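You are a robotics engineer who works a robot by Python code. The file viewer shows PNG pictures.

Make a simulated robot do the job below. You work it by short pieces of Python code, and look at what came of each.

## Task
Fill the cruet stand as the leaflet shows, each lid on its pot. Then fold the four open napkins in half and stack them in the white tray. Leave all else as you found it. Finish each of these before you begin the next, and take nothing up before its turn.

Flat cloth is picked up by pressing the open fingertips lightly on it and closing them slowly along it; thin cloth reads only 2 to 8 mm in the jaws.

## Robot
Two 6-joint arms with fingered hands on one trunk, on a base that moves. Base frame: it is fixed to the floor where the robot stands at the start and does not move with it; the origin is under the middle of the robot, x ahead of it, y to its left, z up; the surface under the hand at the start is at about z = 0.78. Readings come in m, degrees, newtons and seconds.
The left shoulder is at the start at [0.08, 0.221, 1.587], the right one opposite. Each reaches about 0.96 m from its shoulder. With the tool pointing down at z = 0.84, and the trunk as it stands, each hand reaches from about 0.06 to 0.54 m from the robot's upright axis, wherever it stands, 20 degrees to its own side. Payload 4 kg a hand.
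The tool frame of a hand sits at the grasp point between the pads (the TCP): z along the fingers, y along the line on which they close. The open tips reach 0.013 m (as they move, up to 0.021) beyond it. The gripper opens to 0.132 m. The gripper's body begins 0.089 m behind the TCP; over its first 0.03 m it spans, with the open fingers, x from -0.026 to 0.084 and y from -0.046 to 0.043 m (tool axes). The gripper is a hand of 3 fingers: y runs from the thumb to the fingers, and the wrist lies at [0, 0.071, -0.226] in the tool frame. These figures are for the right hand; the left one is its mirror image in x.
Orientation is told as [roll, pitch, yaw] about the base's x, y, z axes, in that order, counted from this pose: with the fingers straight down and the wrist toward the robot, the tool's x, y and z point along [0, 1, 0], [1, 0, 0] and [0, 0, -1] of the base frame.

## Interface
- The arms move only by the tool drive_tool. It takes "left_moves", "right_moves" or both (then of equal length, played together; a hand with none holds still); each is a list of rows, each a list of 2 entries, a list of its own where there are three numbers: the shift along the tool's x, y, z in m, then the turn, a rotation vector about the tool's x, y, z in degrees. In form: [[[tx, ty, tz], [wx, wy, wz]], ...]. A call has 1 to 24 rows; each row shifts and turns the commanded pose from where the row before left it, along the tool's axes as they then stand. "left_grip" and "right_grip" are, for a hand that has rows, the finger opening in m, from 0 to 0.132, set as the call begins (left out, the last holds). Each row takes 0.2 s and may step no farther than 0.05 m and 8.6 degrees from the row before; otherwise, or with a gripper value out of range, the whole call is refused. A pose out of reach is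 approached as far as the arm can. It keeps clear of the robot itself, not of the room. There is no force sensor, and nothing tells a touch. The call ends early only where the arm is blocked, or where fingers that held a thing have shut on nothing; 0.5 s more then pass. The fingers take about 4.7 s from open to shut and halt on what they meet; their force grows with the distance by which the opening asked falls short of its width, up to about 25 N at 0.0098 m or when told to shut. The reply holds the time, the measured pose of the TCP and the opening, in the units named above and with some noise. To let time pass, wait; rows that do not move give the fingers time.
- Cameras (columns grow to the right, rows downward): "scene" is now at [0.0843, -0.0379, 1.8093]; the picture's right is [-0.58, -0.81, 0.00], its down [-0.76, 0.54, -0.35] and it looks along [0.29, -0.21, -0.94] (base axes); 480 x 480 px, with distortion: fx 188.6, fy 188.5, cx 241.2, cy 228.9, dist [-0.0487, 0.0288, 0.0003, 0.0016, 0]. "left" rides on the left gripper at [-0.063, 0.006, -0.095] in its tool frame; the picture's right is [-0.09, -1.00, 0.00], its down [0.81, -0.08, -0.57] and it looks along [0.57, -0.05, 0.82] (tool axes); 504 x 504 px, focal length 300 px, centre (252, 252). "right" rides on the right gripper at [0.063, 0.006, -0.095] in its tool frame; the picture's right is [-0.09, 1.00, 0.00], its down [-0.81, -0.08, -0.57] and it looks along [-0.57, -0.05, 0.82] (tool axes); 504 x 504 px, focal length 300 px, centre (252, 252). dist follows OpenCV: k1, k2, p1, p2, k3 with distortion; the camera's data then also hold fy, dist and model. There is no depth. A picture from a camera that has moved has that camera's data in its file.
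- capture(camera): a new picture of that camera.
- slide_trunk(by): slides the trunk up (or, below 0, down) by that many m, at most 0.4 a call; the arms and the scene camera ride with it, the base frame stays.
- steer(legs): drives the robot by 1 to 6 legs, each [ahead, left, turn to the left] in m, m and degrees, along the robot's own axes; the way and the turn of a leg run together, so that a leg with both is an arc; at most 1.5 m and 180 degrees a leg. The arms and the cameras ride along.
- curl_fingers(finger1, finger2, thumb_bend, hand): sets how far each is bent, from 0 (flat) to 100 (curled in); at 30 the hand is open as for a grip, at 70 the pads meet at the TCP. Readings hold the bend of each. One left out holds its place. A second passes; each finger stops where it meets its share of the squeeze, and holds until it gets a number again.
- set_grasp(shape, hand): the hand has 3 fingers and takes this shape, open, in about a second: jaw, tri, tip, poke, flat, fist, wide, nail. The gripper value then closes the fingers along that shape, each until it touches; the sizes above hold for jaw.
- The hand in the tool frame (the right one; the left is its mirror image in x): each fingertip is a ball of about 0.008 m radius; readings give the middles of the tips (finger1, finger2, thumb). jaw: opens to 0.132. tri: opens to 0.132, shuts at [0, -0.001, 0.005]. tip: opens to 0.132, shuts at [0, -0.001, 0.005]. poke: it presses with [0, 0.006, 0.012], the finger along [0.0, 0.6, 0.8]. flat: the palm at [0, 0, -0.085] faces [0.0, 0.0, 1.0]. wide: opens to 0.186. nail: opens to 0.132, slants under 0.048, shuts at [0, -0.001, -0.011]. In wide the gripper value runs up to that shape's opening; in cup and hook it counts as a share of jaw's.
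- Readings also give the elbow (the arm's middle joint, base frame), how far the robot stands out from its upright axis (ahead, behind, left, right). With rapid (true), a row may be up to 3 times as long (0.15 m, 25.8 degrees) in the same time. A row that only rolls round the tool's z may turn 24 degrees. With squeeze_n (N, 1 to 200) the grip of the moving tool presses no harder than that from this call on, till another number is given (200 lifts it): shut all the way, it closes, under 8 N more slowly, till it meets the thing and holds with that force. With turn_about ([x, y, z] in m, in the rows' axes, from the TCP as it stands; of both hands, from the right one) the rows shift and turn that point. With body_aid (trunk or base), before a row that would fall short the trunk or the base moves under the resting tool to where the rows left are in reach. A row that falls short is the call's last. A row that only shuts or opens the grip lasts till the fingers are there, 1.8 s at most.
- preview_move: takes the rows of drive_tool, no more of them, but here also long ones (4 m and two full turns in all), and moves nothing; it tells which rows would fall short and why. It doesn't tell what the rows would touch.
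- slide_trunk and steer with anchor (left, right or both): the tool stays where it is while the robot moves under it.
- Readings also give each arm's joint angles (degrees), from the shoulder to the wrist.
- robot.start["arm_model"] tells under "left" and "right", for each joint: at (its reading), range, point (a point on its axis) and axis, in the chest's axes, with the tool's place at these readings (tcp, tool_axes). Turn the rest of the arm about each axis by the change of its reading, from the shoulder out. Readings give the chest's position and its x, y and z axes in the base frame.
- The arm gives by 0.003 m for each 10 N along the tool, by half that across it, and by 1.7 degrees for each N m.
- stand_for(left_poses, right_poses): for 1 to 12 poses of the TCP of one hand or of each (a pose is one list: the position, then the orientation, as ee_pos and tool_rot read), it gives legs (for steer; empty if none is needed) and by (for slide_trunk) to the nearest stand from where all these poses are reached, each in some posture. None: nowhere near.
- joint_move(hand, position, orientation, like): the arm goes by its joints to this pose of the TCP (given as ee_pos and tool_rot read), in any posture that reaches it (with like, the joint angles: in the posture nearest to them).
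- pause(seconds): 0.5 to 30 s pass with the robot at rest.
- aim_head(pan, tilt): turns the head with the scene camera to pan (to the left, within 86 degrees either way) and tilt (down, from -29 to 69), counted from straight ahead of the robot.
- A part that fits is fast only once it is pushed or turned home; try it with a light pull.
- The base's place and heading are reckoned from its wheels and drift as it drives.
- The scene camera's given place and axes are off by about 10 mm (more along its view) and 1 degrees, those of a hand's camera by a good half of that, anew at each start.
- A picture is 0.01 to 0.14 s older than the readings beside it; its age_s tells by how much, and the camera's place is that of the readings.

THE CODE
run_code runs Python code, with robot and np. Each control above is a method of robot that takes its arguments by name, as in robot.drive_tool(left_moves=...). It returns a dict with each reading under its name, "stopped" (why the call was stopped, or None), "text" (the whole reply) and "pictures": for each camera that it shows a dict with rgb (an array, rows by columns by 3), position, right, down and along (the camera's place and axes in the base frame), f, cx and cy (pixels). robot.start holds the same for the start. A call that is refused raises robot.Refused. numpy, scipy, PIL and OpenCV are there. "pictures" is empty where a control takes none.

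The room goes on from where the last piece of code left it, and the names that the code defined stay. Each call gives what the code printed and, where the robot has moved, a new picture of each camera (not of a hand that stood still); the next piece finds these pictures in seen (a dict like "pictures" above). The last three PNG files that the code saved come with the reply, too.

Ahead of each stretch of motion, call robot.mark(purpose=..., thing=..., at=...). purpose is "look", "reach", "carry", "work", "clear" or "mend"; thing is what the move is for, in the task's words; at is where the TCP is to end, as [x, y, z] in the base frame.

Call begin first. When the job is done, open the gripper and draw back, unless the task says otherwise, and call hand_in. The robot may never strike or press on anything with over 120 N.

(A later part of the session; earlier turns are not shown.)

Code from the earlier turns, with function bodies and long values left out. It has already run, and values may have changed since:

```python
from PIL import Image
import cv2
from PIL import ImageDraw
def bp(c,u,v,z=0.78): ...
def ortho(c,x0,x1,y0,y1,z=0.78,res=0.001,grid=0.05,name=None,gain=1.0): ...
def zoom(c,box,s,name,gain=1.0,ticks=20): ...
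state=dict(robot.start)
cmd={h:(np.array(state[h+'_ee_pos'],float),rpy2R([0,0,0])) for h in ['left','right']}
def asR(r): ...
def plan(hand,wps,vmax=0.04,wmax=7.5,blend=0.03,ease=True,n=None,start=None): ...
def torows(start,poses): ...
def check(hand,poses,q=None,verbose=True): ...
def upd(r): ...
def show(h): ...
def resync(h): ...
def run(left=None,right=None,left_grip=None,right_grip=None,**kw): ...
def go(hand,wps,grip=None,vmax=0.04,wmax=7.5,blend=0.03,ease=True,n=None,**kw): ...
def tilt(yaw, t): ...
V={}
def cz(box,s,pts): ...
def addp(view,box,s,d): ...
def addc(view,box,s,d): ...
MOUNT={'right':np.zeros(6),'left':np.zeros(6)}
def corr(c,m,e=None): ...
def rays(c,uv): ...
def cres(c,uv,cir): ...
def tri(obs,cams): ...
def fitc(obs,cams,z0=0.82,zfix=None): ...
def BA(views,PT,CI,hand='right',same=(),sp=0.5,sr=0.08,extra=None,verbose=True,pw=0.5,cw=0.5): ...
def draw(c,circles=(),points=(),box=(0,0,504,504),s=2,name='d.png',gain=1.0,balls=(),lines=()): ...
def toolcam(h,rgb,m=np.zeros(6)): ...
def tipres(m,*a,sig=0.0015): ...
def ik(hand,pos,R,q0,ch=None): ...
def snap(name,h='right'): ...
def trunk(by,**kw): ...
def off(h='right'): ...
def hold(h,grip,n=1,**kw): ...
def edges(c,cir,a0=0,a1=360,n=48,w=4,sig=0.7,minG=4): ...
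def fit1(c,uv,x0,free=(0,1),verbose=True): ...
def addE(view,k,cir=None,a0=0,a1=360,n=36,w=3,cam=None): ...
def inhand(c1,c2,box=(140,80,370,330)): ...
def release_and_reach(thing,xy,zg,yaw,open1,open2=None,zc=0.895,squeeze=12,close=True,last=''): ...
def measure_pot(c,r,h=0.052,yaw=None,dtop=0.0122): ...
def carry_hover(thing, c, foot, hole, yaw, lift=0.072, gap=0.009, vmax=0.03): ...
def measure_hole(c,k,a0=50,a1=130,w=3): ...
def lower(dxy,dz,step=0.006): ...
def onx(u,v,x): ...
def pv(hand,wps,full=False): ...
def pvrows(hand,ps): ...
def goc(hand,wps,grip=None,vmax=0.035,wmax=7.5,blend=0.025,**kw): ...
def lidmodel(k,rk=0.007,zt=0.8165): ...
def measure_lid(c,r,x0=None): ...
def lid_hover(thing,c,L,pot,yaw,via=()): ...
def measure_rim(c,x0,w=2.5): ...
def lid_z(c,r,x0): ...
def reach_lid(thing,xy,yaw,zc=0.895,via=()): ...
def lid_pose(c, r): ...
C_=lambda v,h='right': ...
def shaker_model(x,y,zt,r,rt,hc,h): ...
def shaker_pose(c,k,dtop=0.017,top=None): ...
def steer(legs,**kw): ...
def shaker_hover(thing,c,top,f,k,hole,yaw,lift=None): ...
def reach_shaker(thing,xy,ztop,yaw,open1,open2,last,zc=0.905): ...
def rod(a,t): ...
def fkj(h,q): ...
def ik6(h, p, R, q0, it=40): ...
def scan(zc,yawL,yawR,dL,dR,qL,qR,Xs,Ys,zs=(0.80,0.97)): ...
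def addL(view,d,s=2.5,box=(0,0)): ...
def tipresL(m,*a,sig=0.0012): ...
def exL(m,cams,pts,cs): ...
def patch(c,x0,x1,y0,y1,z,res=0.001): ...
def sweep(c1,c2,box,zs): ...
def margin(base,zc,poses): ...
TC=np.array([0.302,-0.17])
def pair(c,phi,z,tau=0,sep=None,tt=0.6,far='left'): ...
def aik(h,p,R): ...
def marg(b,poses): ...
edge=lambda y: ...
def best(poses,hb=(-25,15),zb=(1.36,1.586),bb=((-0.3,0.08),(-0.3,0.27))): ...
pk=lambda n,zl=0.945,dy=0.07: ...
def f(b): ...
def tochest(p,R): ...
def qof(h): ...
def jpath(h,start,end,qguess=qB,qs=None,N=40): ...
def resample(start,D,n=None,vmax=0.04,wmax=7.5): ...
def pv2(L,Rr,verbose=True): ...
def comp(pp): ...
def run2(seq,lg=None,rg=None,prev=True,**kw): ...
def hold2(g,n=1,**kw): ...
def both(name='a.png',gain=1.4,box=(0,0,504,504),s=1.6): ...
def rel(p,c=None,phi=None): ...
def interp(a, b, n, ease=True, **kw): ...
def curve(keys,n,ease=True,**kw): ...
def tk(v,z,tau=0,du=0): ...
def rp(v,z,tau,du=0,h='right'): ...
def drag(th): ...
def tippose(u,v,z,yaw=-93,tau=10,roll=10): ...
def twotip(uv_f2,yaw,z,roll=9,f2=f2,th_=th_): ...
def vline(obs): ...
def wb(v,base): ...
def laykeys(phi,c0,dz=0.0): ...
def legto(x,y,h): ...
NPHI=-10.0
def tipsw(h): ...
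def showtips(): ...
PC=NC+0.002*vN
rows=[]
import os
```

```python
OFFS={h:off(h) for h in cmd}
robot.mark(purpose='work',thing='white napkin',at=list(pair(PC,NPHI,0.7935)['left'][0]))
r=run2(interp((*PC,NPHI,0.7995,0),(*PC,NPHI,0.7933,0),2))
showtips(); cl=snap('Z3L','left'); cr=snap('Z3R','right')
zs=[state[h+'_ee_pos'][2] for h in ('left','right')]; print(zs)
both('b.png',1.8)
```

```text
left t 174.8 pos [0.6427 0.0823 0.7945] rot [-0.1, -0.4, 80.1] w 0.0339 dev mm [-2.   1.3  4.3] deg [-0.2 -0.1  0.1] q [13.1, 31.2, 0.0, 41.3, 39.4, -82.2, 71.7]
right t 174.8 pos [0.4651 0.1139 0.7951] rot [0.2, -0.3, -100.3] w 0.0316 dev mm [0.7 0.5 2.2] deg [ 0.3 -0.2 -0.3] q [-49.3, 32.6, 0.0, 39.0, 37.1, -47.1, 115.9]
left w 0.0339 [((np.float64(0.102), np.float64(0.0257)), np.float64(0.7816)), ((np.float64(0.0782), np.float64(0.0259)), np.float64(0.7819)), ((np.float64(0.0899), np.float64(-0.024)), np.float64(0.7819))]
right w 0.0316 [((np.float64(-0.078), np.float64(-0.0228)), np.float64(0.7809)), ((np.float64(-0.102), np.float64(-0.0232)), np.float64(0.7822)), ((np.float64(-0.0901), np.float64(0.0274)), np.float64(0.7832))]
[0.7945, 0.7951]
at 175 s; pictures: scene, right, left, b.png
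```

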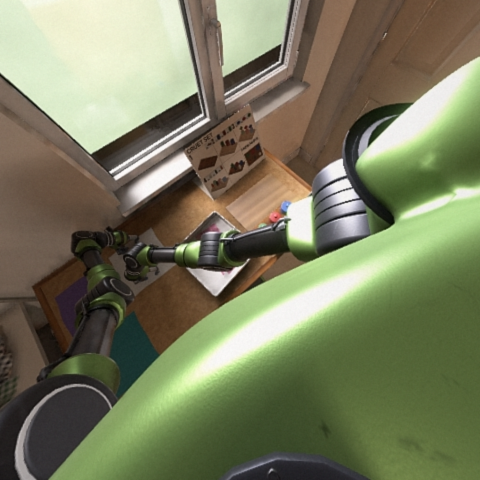

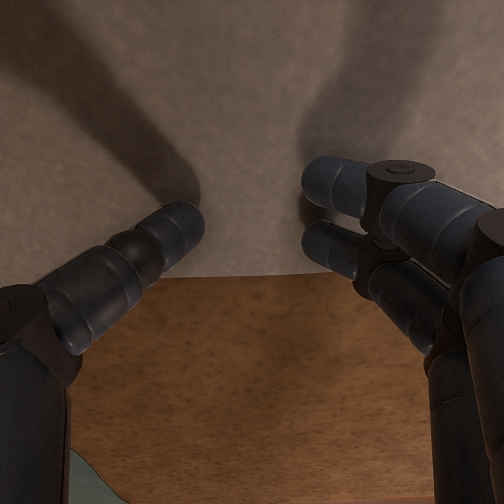

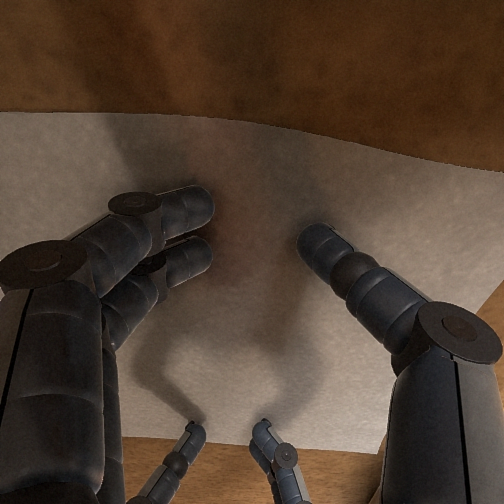

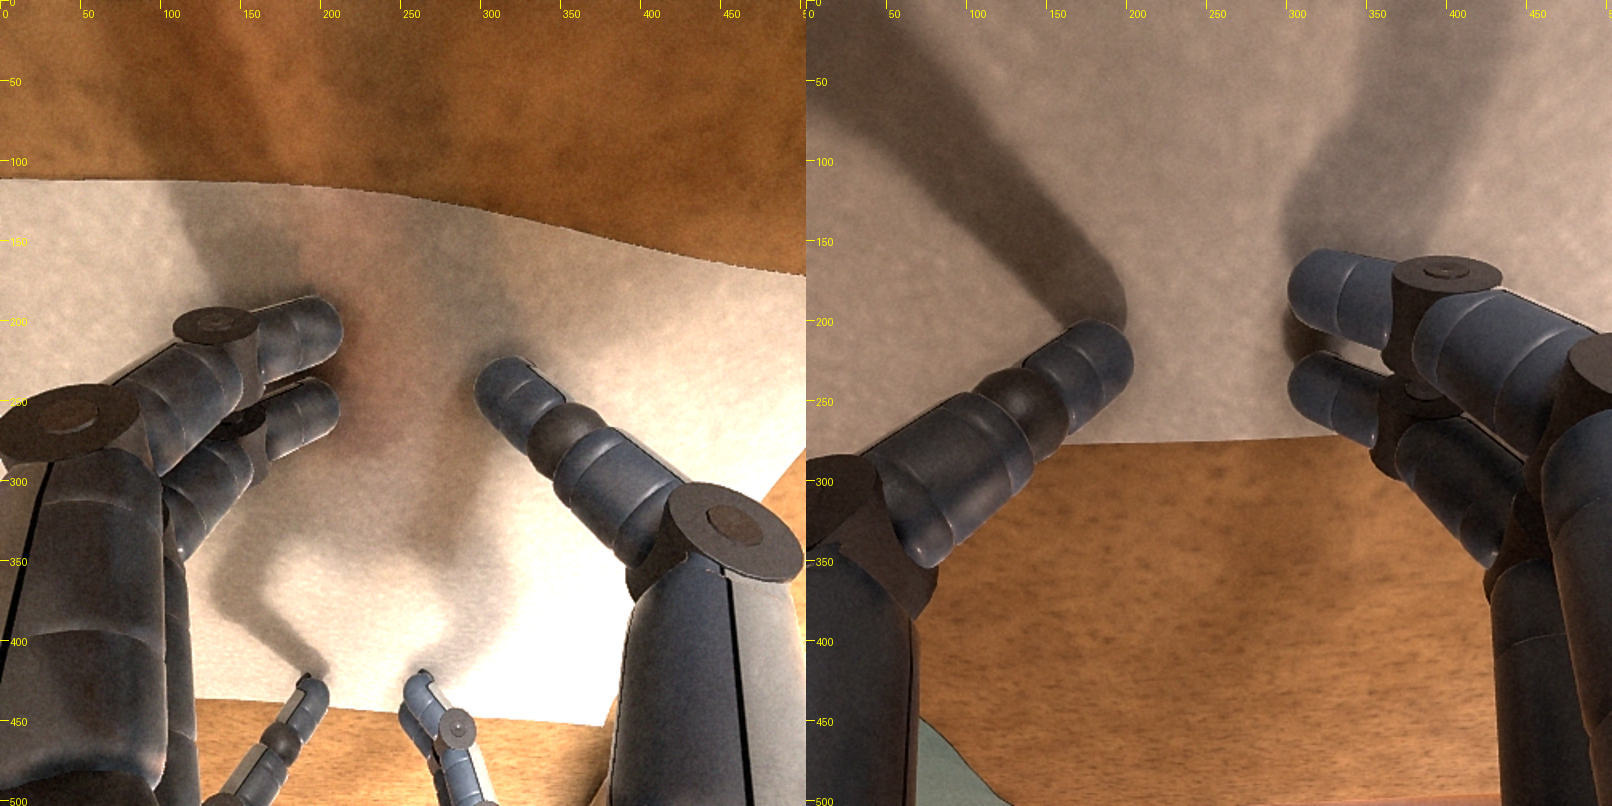

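```python
r=hold2(0.0,8); print(r['stopped'])
showtips(); cl=snap('Z4L','left'); cr=snap('Z4R','right'); both('b.png',1.8)
```

```text
left t 178.4 pos [0.6428 0.0824 0.7953] rot [0.0, -0.4, 80.0] w 0.0 dev mm [-1.9  1.4  5.1] deg [-0.2  0.  -0. ] q [13.1, 31.3, 0.0, 41.4, 39.4, -82.4, 71.8]
right t 178.4 pos [0.466 0.114 0.795] rot [0.3, -0.3, -100.4] w 0.0 dev mm [1.6 0.6 2.1] deg [ 0.2 -0.3 -0.4] q [-49.3, 32.7, 0.0, 38.8, 37.2, -46.9, 115.8]
None
left w 0.0 [((np.float64(0.1015), np.float64(0.0092)), np.float64(0.782)), ((np.float64(0.0788), np.float64(0.0066)), np.float64(0.7817)), ((np.float64(0.0903), np.float64(-0.0061)), np.float64(0.7821))]
right w 0.0 [((np.float64(-0.0766), np.float64(-0.0014)), np.float64(0.7809)), ((np.float64(-0.1013), np.float64(-0.0021)), np.float64(0.7818)), ((np.float64(-0.0887), np.float64(0.0081)), np.float64(0.783))]
at 178 s; pictures: scene, right, left, b.png
```

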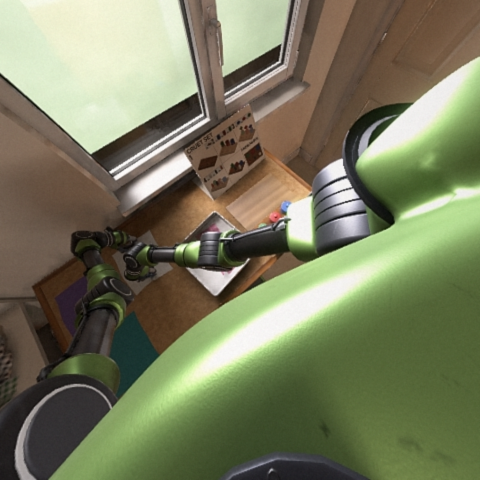

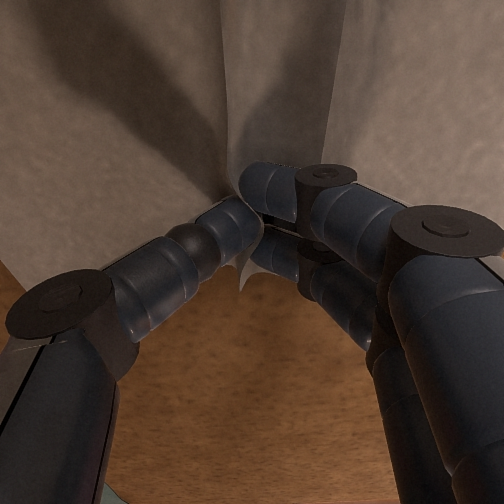

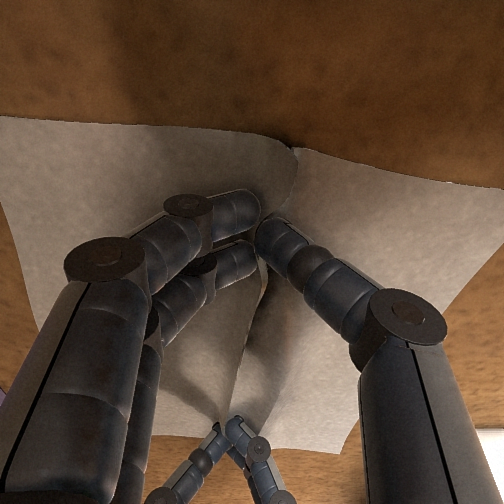

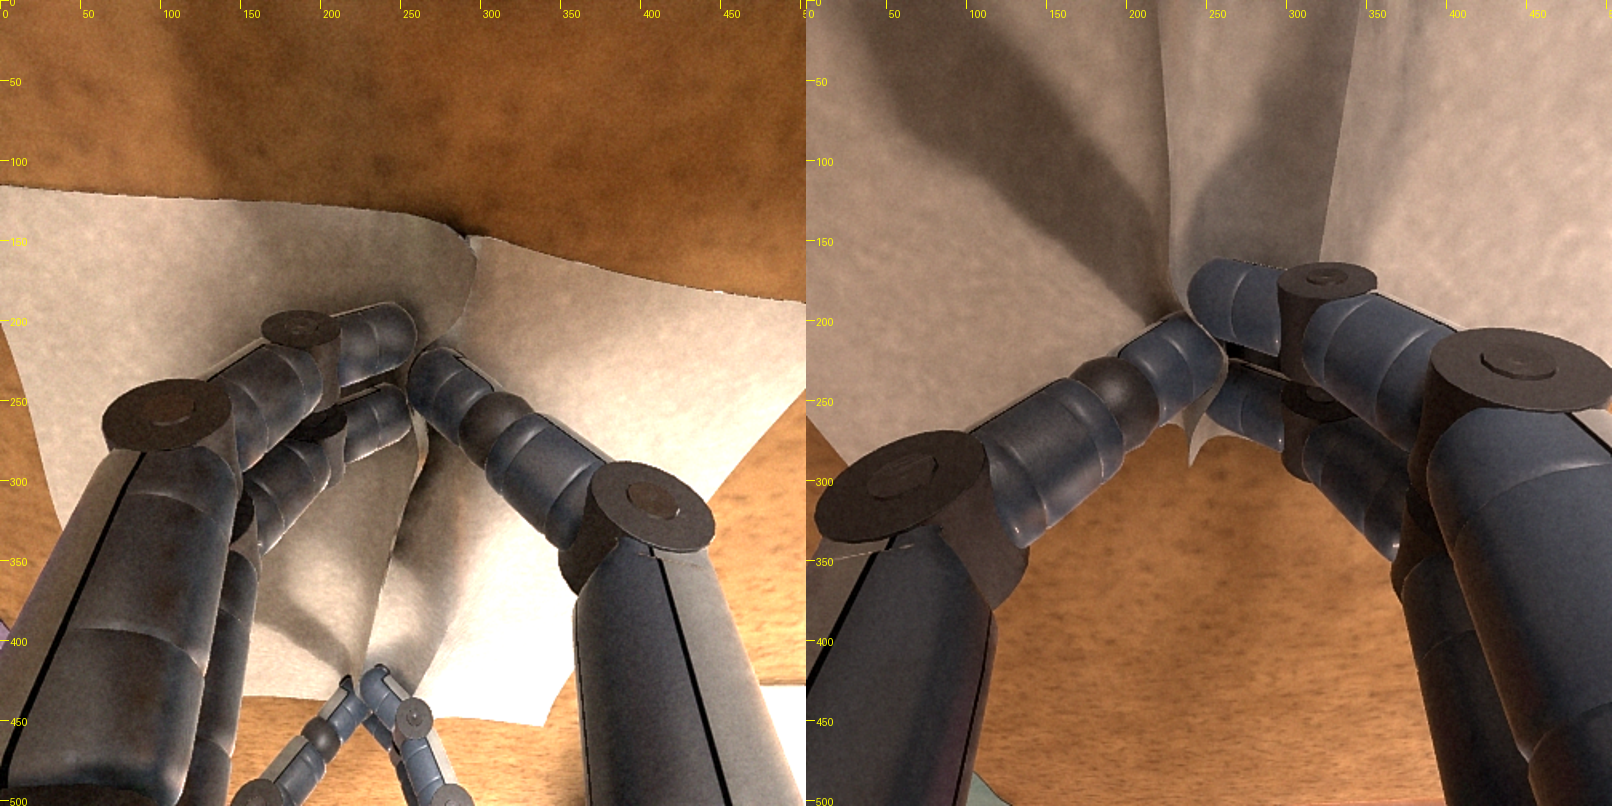

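```python
for n,c,u,v in [('NR',cl,339.5,453),('Ledge',cl,1,203),('Ledge2',cl,38,330),('Redge',cl,503,243),('Redge2',cl,443,312),('Ledge r',cr,1,261),('Ledge r2',cr,26,289)]:
    p=bp(c,u,v,0.7818); print(n,np.round(p,4),rel(p))
robot.mark(purpose='work',thing='white napkin',at=list(pair(PC,NPHI,0.955)['left'][0]))
r=run2(interp((*PC,NPHI,0.7933,0),(*PC,NPHI,0.826,0),4)); print(r['stopped'])
showtips(); cl=snap('Z5L','left'); cr=snap('Z5R','right'); both('b.png',1.8)
```

```text
NR [0.41   0.0257 0.7818] [-0.1293 -0.0942]
Ledge [0.662  0.1844 0.7818] [0.0913 0.1058]
Ledge2 [0.585  0.2085 0.7818] [0.0113 0.1161]
Redge [ 0.6269 -0.0255  0.7818] [ 0.0932 -0.107 ]
Redge2 [ 0.5842 -0.0121  0.7818] [ 0.0488 -0.1012]
Ledge r [0.4701 0.2215 0.7818] [-0.1041  0.109 ]
Ledge r2 [0.4542 0.222  0.7818] [-0.1198  0.1067]
left t 179.7 pos [0.642  0.0825 0.8253] rot [0.0, -0.4, 80.0] w 0.0 dev mm [-2.7  1.5  2.4] deg [-0.2  0.  -0. ] q [13.0, 28.1, 0.0, 52.2, 38.9, -88.2, 76.6]
right t 179.7 pos [0.4654 0.1137 0.8256] rot [0.2, -0.4, -99.9] w 0.0 dev mm [ 1.   0.3 -0. ] deg [ 0.2 -0.2  0.1] q [-49.3, 29.4, 0.0, 50.0, 33.4, -53.7, 121.4]
None
left w 0.0 [((np.float64(0.1015), np.float64(0.0082)), np.float64(0.8127)), ((np.float64(0.078), np.float64(0.0066)), np.float64(0.8117)), ((np.float64(0.0895), np.float64(-0.0061)), np.float64(0.8121))]
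right w 0.0 [((np.float64(-0.0772), np.float64(-0.0017)), np.float64(0.8115)), ((np.float64(-0.1018), np.float64(-0.0026)), np.float64(0.8124)), ((np.float64(-0.0893), np.float64(0.0077)), np.float64(0.8136))]
at 180 s; pictures: scene, right, left, b.png
```

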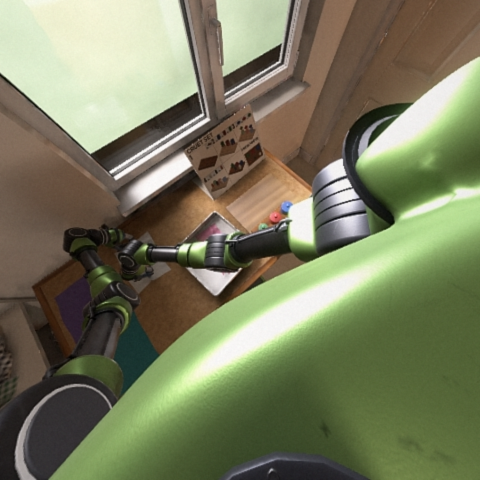

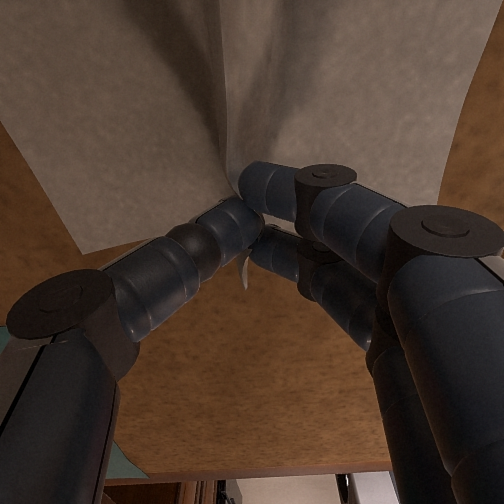

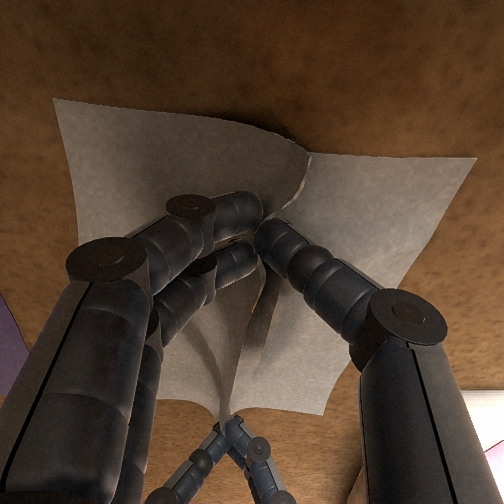

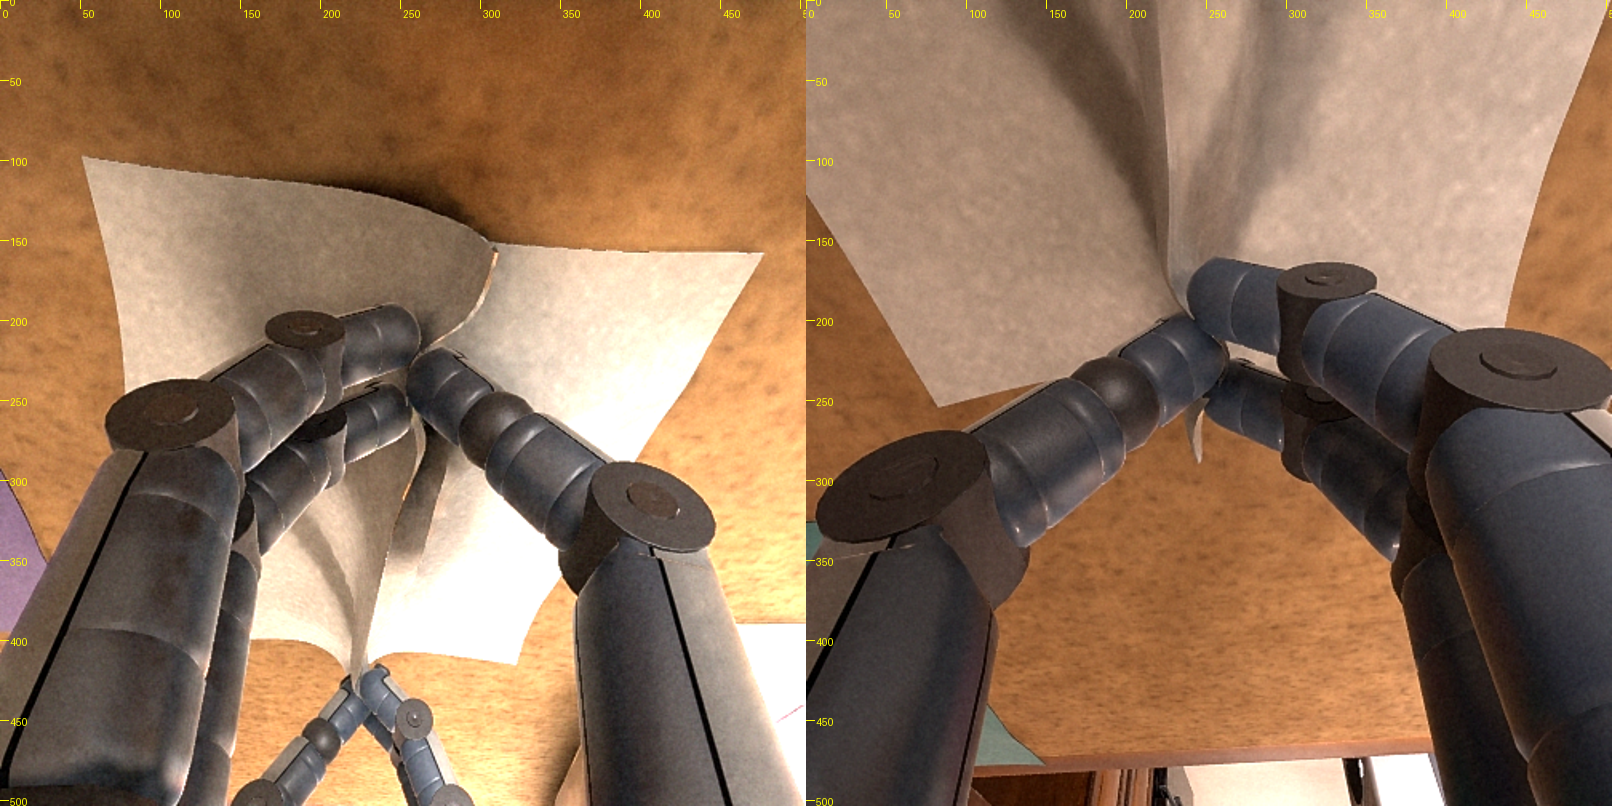

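```python
for n,c,u,v in [('FL',cl,51.5,98),('FR',cl,477,158),('NR',cl,323,415),('NL',cr,82.5,254)]:
    p=bp(c,u,v,0.7818); print(n,np.round(p,4),rel(p,PC))
LPHI=-9.0; LC=TC+np.array([-0.001,0.001])
def lk(v,z,tau=0,du=0,phi=None):
    phi=LPHI if phi is None else phi
    u=np.array([np.cos(np.radians(phi)),np.sin(np.radians(phi))]); w=np.array([-u[1],u[0]]); c=LC+w*v+u*du
    return (c[0],c[1],phi,z,tau)
k1=lk(0.055,0.945)
A=np.array([*PC,NPHI]); B=np.array(k1[:3])
keys=[(*A,0.826,0),(*A,0.90,0),(*(A+(B-A)*0.04),0.945,0),(*(A+(B-A)*0.2),0.965,0),(*(A+(B-A)*0.8),0.965,0),(*(A+(B-A)*0.97),0.958,0),k1]
seq=curve(keys,22)
print(marg([*state['chest position'][:2],state['robot x, y, heading'][2],state['chest position'][2]],seq))
print(max(np.linalg.norm(a['left'][0]-b['left'][0]) for a,b in zip(seq,seq[1:])))
robot.mark(purpose='carry',thing='white napkin',at=list(seq[-1]['left'][0]))
r=run2(seq); print(r['stopped'])
cl=snap('Z6L','left'); cr=snap('Z6R','right'); both('b.png',1.3)
```

```text
FL [0.6935 0.1646 0.7818] [0.1258 0.0898]
FR [ 0.6538 -0.0223  0.7818] [ 0.1191 -0.1012]
NR [0.4134 0.0347 0.7818] [-0.1275 -0.0868]
NL [0.4476 0.2125 0.7818] [-0.1246  0.0942]
(np.float64(8.593204099991198), 7, 'left', 'wrist')
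0.02346188853615436
right hand would fall short: row 4, 5 (row 4: the arm would meet the other arm; short by 0.004 m and 0.0 degrees; another posture of the arm reaches the last pose; with body_aid the robot looks for a place from which the rows are in reach)
left fingertips at the last pose, as now bent (base frame): [[0.411, -0.125, 0.94], [0.387, -0.122, 0.939], [0.397, -0.137, 0.939]]
right fingertips at the last pose, as now bent (base frame): [[0.231, -0.108, 0.939], [0.207, -0.105, 0.94], [0.221, -0.096, 0.941]]
Traceback (most recent call last):
  File "code111", line 15, in <module>
    r=run2(seq); print(r['stopped'])
  File "code72", line 6, in run2
    if prev: assert pv2(L,Rr)
                    ~~~^^^^^^
AssertionError
at 180 s; pictures: scene
```

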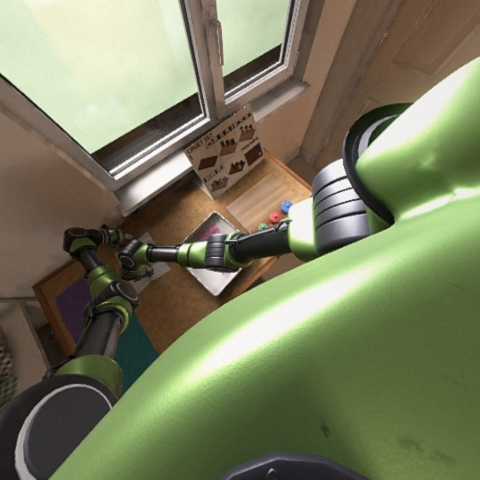

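```python
def tryseq(seq):
    s=[comp(x) for x in seq]; L=[x['left'] for x in s]; Rr=[x['right'] for x in s]
    t=robot.preview_move(left_moves=torows(cmd['left'],L),right_moves=torows(cmd['right'],Rr))['text']
    return t.split('\n')[0][:160]
def P(dx,dy,z,phi=None,tau=0): return (A[0]+dx,A[1]+dy,A[2] if phi is None else phi,z,tau)
tail=[(*(A+(B-A)*0.8),0.962,0),(*(A+(B-A)*0.97),0.956,0),k1]
for name,ks in {
 'up':[P(0,0,0.826),P(0,0,0.95)],
 'diag1':[P(0,0,0.826),P(-0.002,-0.008,0.87),P(-0.01,-0.03,0.92),P(-0.04,-0.06,0.955)]+tail,
 'diag2':[P(0,0,0.826),P(-0.01,-0.002,0.87),P(-0.04,-0.015,0.92),P(-0.08,-0.05,0.955)]+tail,
 'diag3':[P(0,0,0.826),P(0,0,0.87,-12),P(-0.005,-0.01,0.92,-15),P(-0.04,-0.05,0.955,-15)]+tail,
 'diag4':[P(0,0,0.826),P(0,-0.005,0.87,-12),P(-0.005,-0.025,0.92,-16),P(-0.04,-0.06,0.955,-16)]+tail,
 'diag5':[P(0,0,0.826),P(0,0,0.87,-8),P(-0.005,-0.01,0.92,-5),P(-0.04,-0.05,0.955,-5)]+tail,
 }.items():
    print(name,tryseq(curve(ks,22)))
```

```text
up right hand would fall short: row 15, 18 (row 15: the arm would meet the other arm; short by 0.004 m and 0.0 degrees; the last pose is in reach with the trunk mo
diag1 left hand would fall short: row 7 (row 7: the arm would meet the other arm; short by 0.012 m and 0.0 degrees; the last pose is in reach with the trunk moved by 
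diag2 left hand would fall short: row 6 (row 6: the arm would meet the other arm; short by 0.01 m and 0.0 degrees; the last pose is in reach with the trunk moved by -
diag3 left hand would fall short: row 6, 7 (row 6: the arm would meet the other arm; short by 0.016 m and 0.0 degrees; the last pose is in reach with the trunk moved 
diag4 left hand would fall short: row 4 (row 4: the arm would meet the other arm; short by 0.012 m and 1.0 degrees; the last pose is in reach with the trunk moved by 
diag5 every row is in reach
at 182 s; pictures: scene
```

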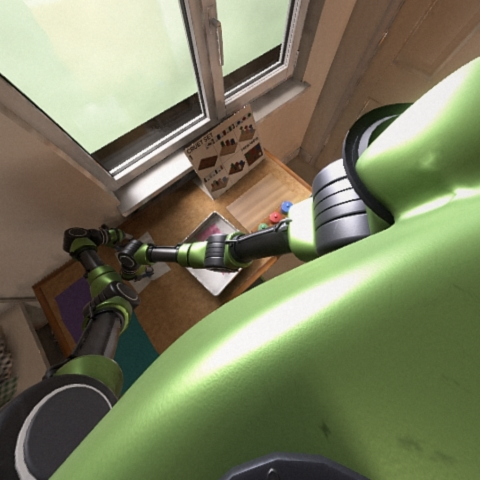

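```python
layk=[k1,lk(0.052,0.915),lk(0.030,0.888,3),lk(0.0,0.865,8),lk(-0.04,0.836,16),lk(-0.070,0.817,24)]
ks=[P(0,0,0.826),P(0,0,0.87,-8),P(-0.003,-0.008,0.92,-4),P(-0.04,-0.045,0.957,-2),(*(A+(B-A)*0.8)[:2],-6,0.962,0),(*(A+(B-A)*0.97),0.956,0),k1]
seq=curve(ks,18)
print(tryseq(seq)); print(tryseq(seq[1::2]+curve(layk,12)))
robot.mark(purpose='carry',thing='white napkin',at=list(seq[-1]['left'][0]))
r=run2(seq); print(r['stopped'])
cl=snap('Z6L','left'); cr=snap('Z6R','right'); both('b.png',1.3)
```

```text
every row is in reach
right hand would fall short: row 21 (row 21: the arm would meet the robot's body; short by 0.008 m and 2.0 degrees; the last pose is in reach with the trunk mov
left t 188.6 pos [ 0.3981 -0.1303  0.9453] rot [0.0, -0.7, 81.1] w 0.0 dev mm [-2.5 -0.2  3.4] deg [ 0.1 -0.   0.1] q [-22.7, -0.3, 0.0, 111.1, 34.2, -90.1, 123.9]
right t 188.6 pos [ 0.2199 -0.1024  0.9451] rot [0.2, -0.4, -98.9] w 0.0 dev mm [ 0.2 -1.6  0.5] deg [ 0.2 -0.2  0.1] q [-40.7, -22.8, 0.0, 130.9, 31.2, -83.3, 129.0]
None
at 189 s; pictures: scene, right, left, b.png
```

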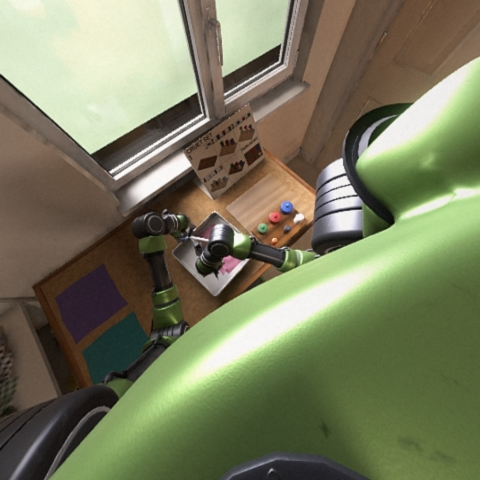

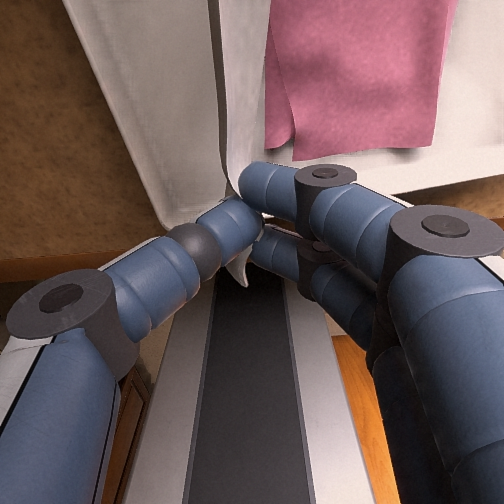

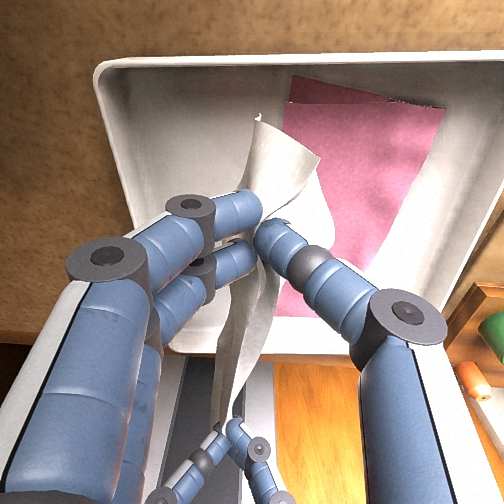

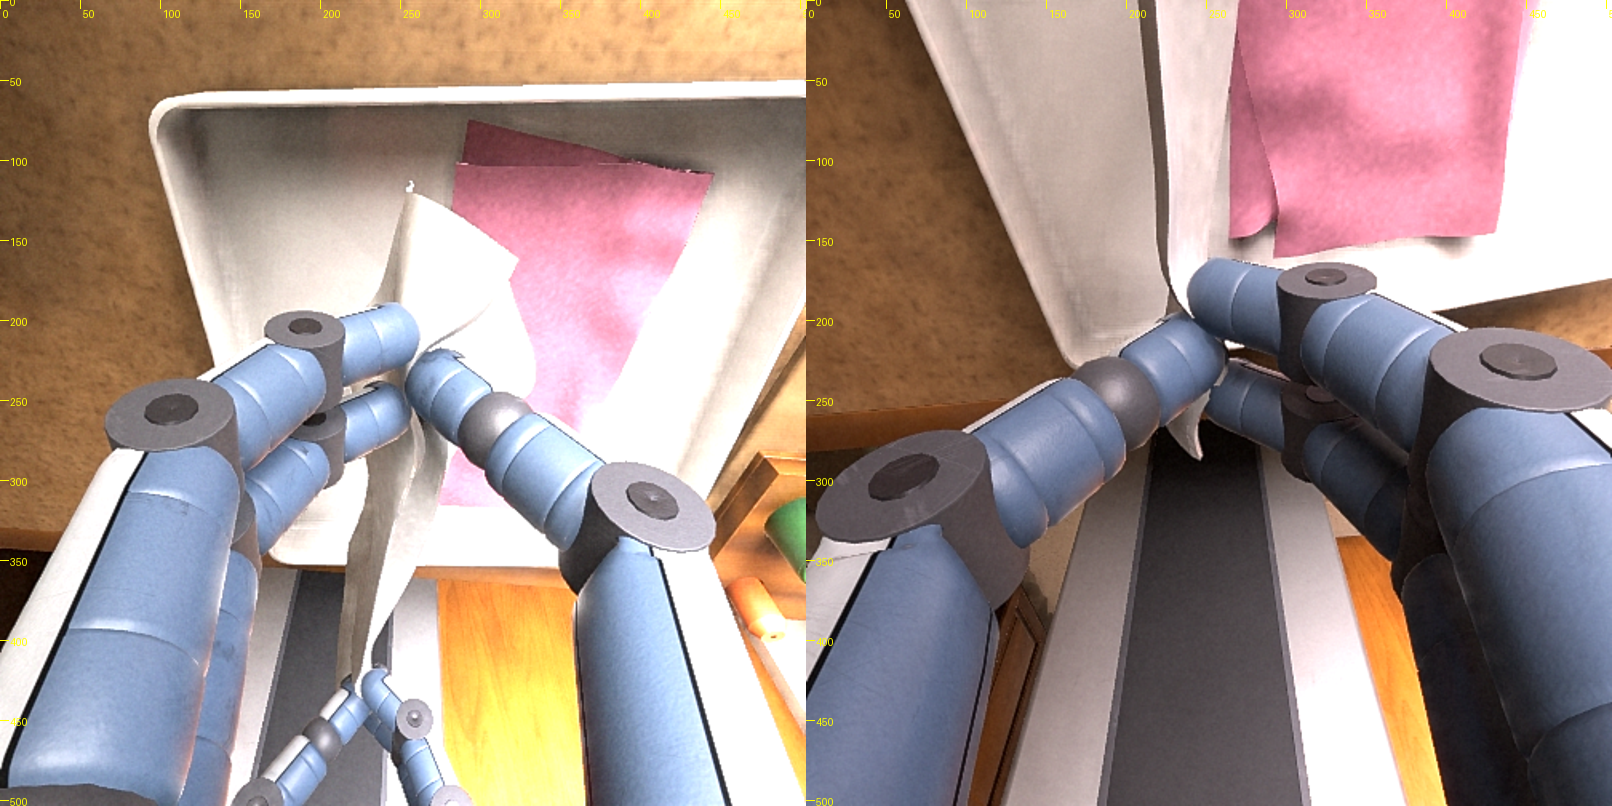

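```python
OFFS={h:off(h) for h in cmd}
for tm in (20,16):
    layk=[k1,lk(0.052,0.915),lk(0.030,0.888,3),lk(0.0,0.865,7),lk(-0.04,0.836,tm*0.68),lk(-0.070,0.816,tm)]
    print(tm,tryseq(curve(layk,14)))
zoom(cl,(200,80,380,300),4.5,'z.png',gain=0.95)
```

```text
20 every row is in reach
16 every row is in reach
at 191 s; pictures: scene, z.png
```

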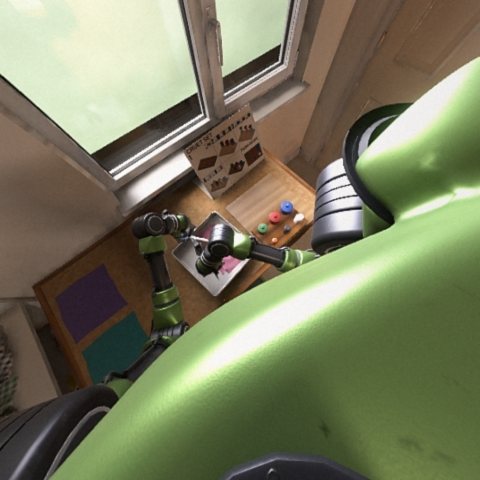

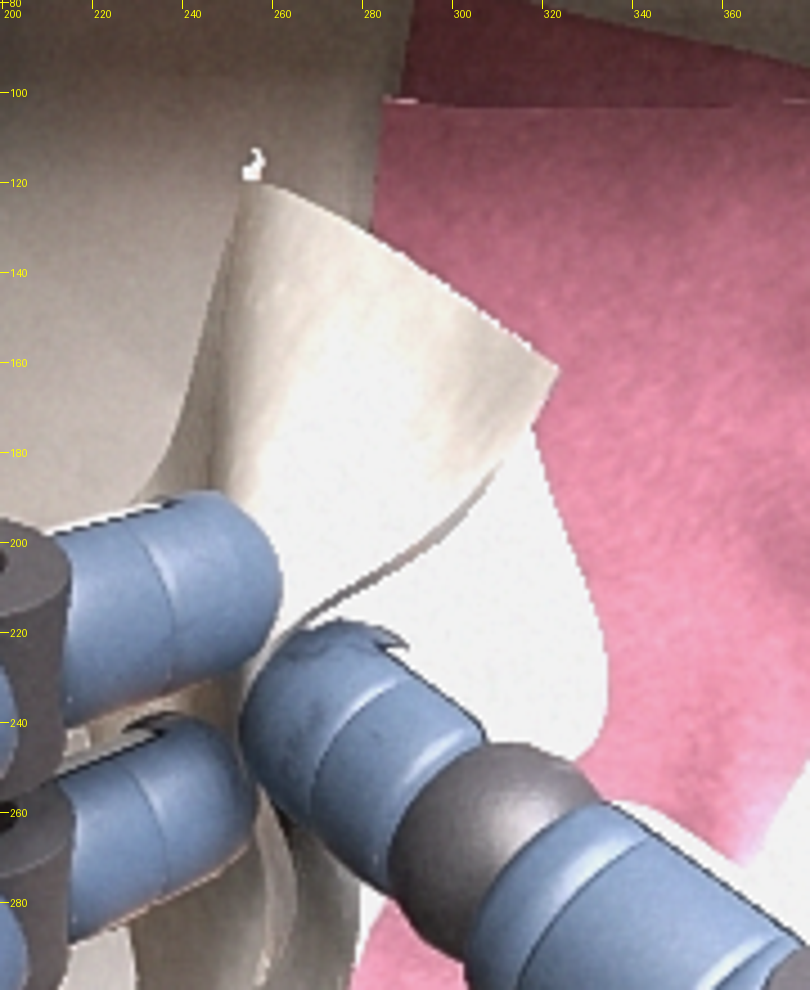

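```python
ims=[]
for k in ('Y7L','Y8L','Y9L'):
    c=corr(V[k],MOUNT['left']); ims.append(np.array(ortho(c,0.12,0.48,-0.33,-0.03,0.787,0.0006,0.05,None,1.0)))
Image.fromarray(np.hstack(ims)).save('o.png')
```

```text
at 191 s; pictures: o.png
```

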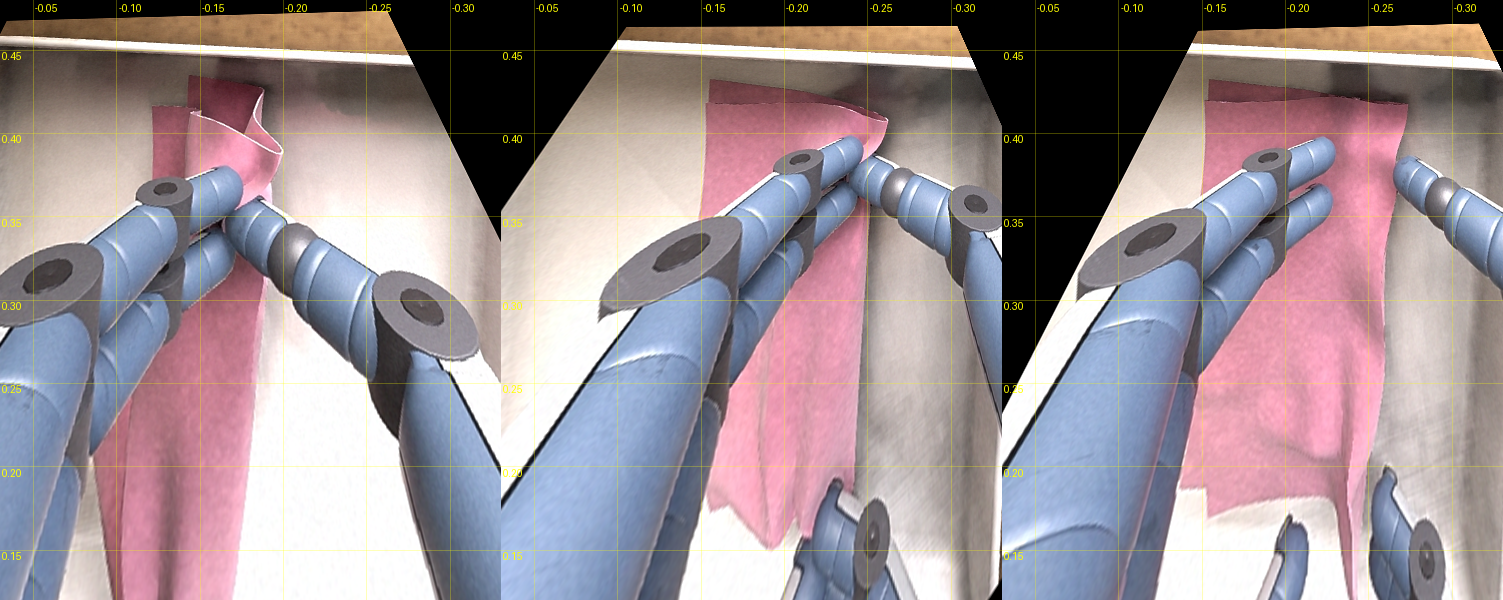

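```python
layk=[k1,lk(0.055,0.914),lk(0.040,0.893,2),lk(0.016,0.876,5),lk(-0.008,0.860,8),lk(-0.042,0.835,14),lk(-0.067,0.816,20)]
seq=curve(layk,15)
robot.mark(purpose='carry',thing='white napkin',at=list(seq[-1]['left'][0]))
r=run2(seq); print(r['stopped'])
cl=snap('Z7L','left'); cr=snap('Z7R','right'); both('b.png',1.0)
ortho(cl,0.12,0.48,-0.35,0.0,0.79,0.0004,0.05,'o.png',0.95)
```

```text
left t 194.5 pos [ 0.3787 -0.2495  0.8151] rot [-0.1, -20.8, 81.1] w 0.0 dev mm [-3.2 -0.4  2.5] deg [ 0.2 -0.1  0.1] q [-43.9, 19.0, 0.0, 65.9, 13.2, -70.7, 135.9]
right t 194.5 pos [ 0.2015 -0.221   0.8158] rot [0.2, 19.3, -99.1] w 0.0 dev mm [ 0.  -1.5  0.3] deg [-0.1 -0.2 -0.2] q [13.0, -26.8, 0.0, 105.5, 56.1, -98.8, 70.9]
None
at 195 s; pictures: scene, right, left, b.png, o.png
```

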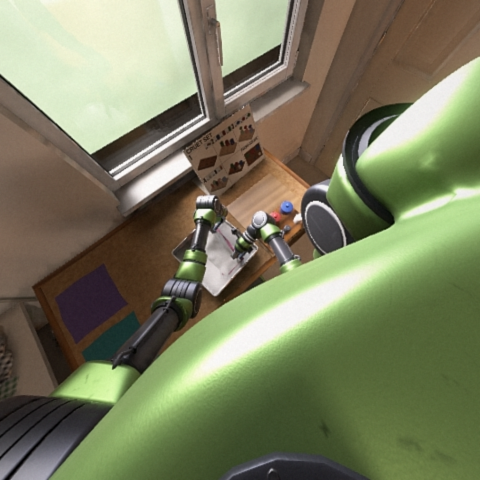

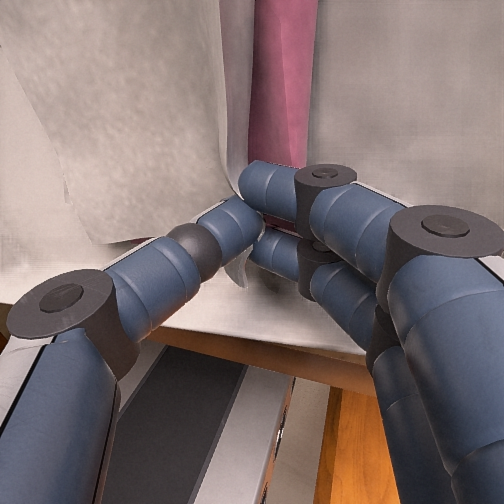

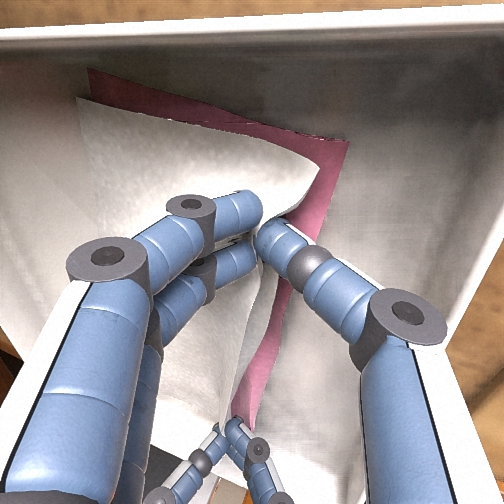

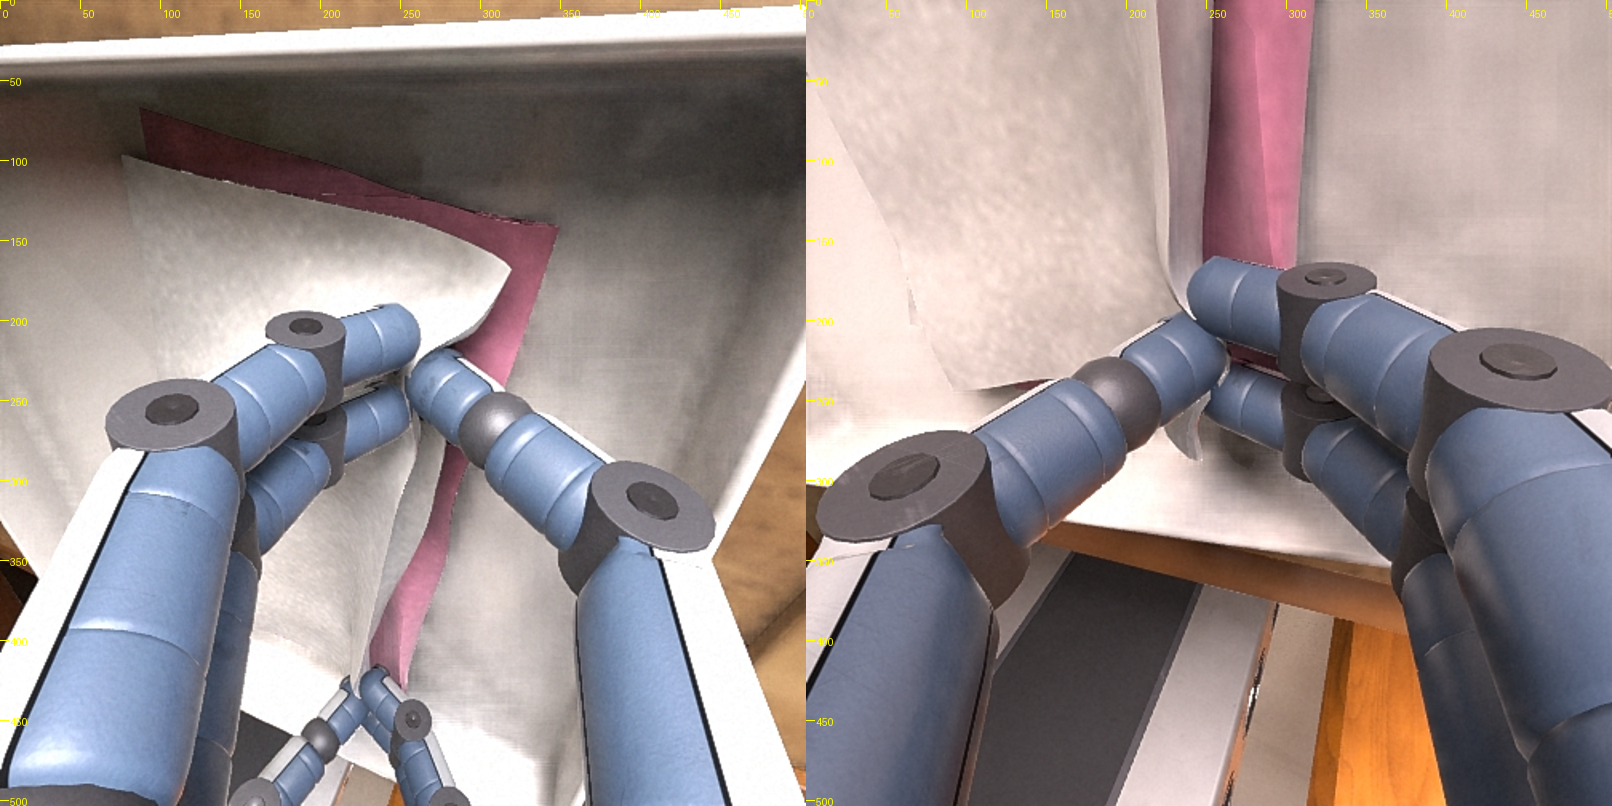

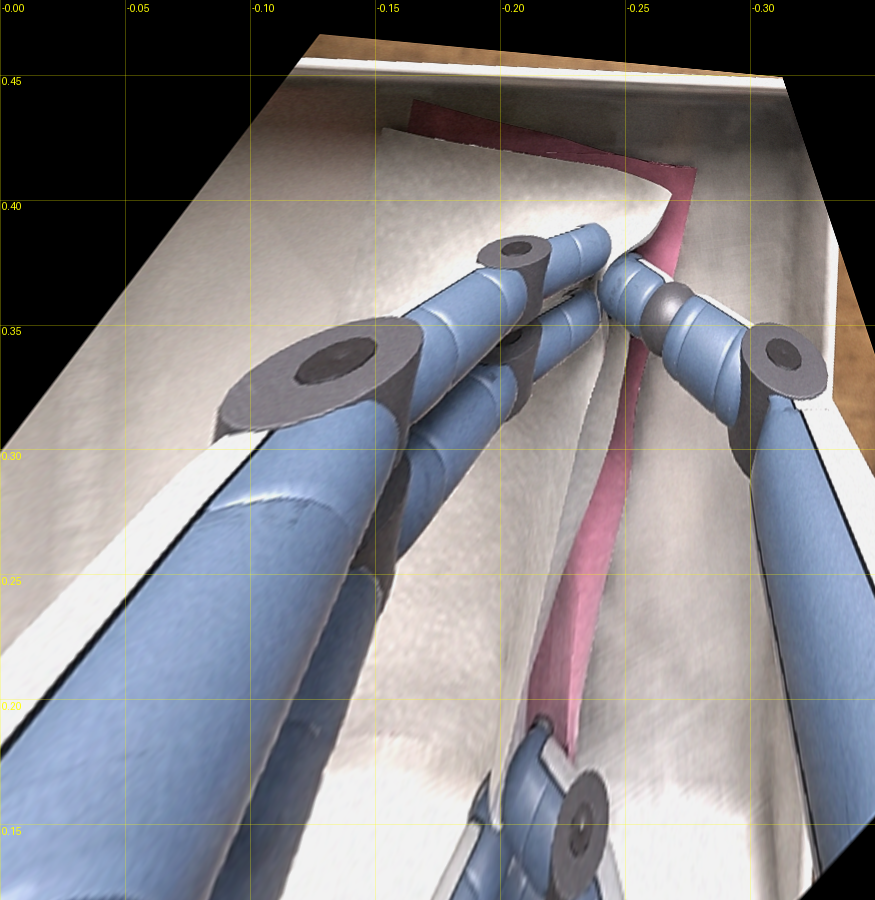

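```python
def enh(c,box,s,name,clip=3.0):
    im=c['rgb'][box[1]:box[3],box[0]:box[2]]
    lab=cv2.cvtColor(np.ascontiguousarray(im),cv2.COLOR_RGB2LAB); lab[...,0]=cv2.createCLAHE(clip,(3,3)).apply(lab[...,0])
    im=cv2.resize(cv2.cvtColor(lab,cv2.COLOR_LAB2RGB),None,fx=s,fy=s,interpolation=cv2.INTER_CUBIC)
    I=Image.fromarray(im); d=ImageDraw.Draw(I)
    for u in range((box[0]//20+1)*20,box[2],20): d.text(((u-box[0])*s,0),str(u),fill=(255,255,0)); d.line([((u-box[0])*s,10),((u-box[0])*s,16)],fill=(255,255,0))
    for v in range((box[1]//20+1)*20,box[3],20): d.text((0,(v-box[1])*s),str(v),fill=(255,255,0)); d.line([(18,(v-box[1])*s),(24,(v-box[1])*s)],fill=(255,255,0))
    I.save(name)
def avgsnap(name,h,n=4):
    ims=[]
    for i in range(n): c=snap(name,h); ims.append(c['rgb'].astype(float))
    c=dict(c); c['rgb']=np.mean(ims,0).round().astype(np.uint8); return c
cl=avgsnap('Z7L','left'); cr=avgsnap('Z7R','right')
enh(cl,(40,50,370,260),3.5,'z.png'); enh(cr,(0,0,330,310),3,'z2.png')
```

```text
at 197 s; pictures: z.png, z2.png
```

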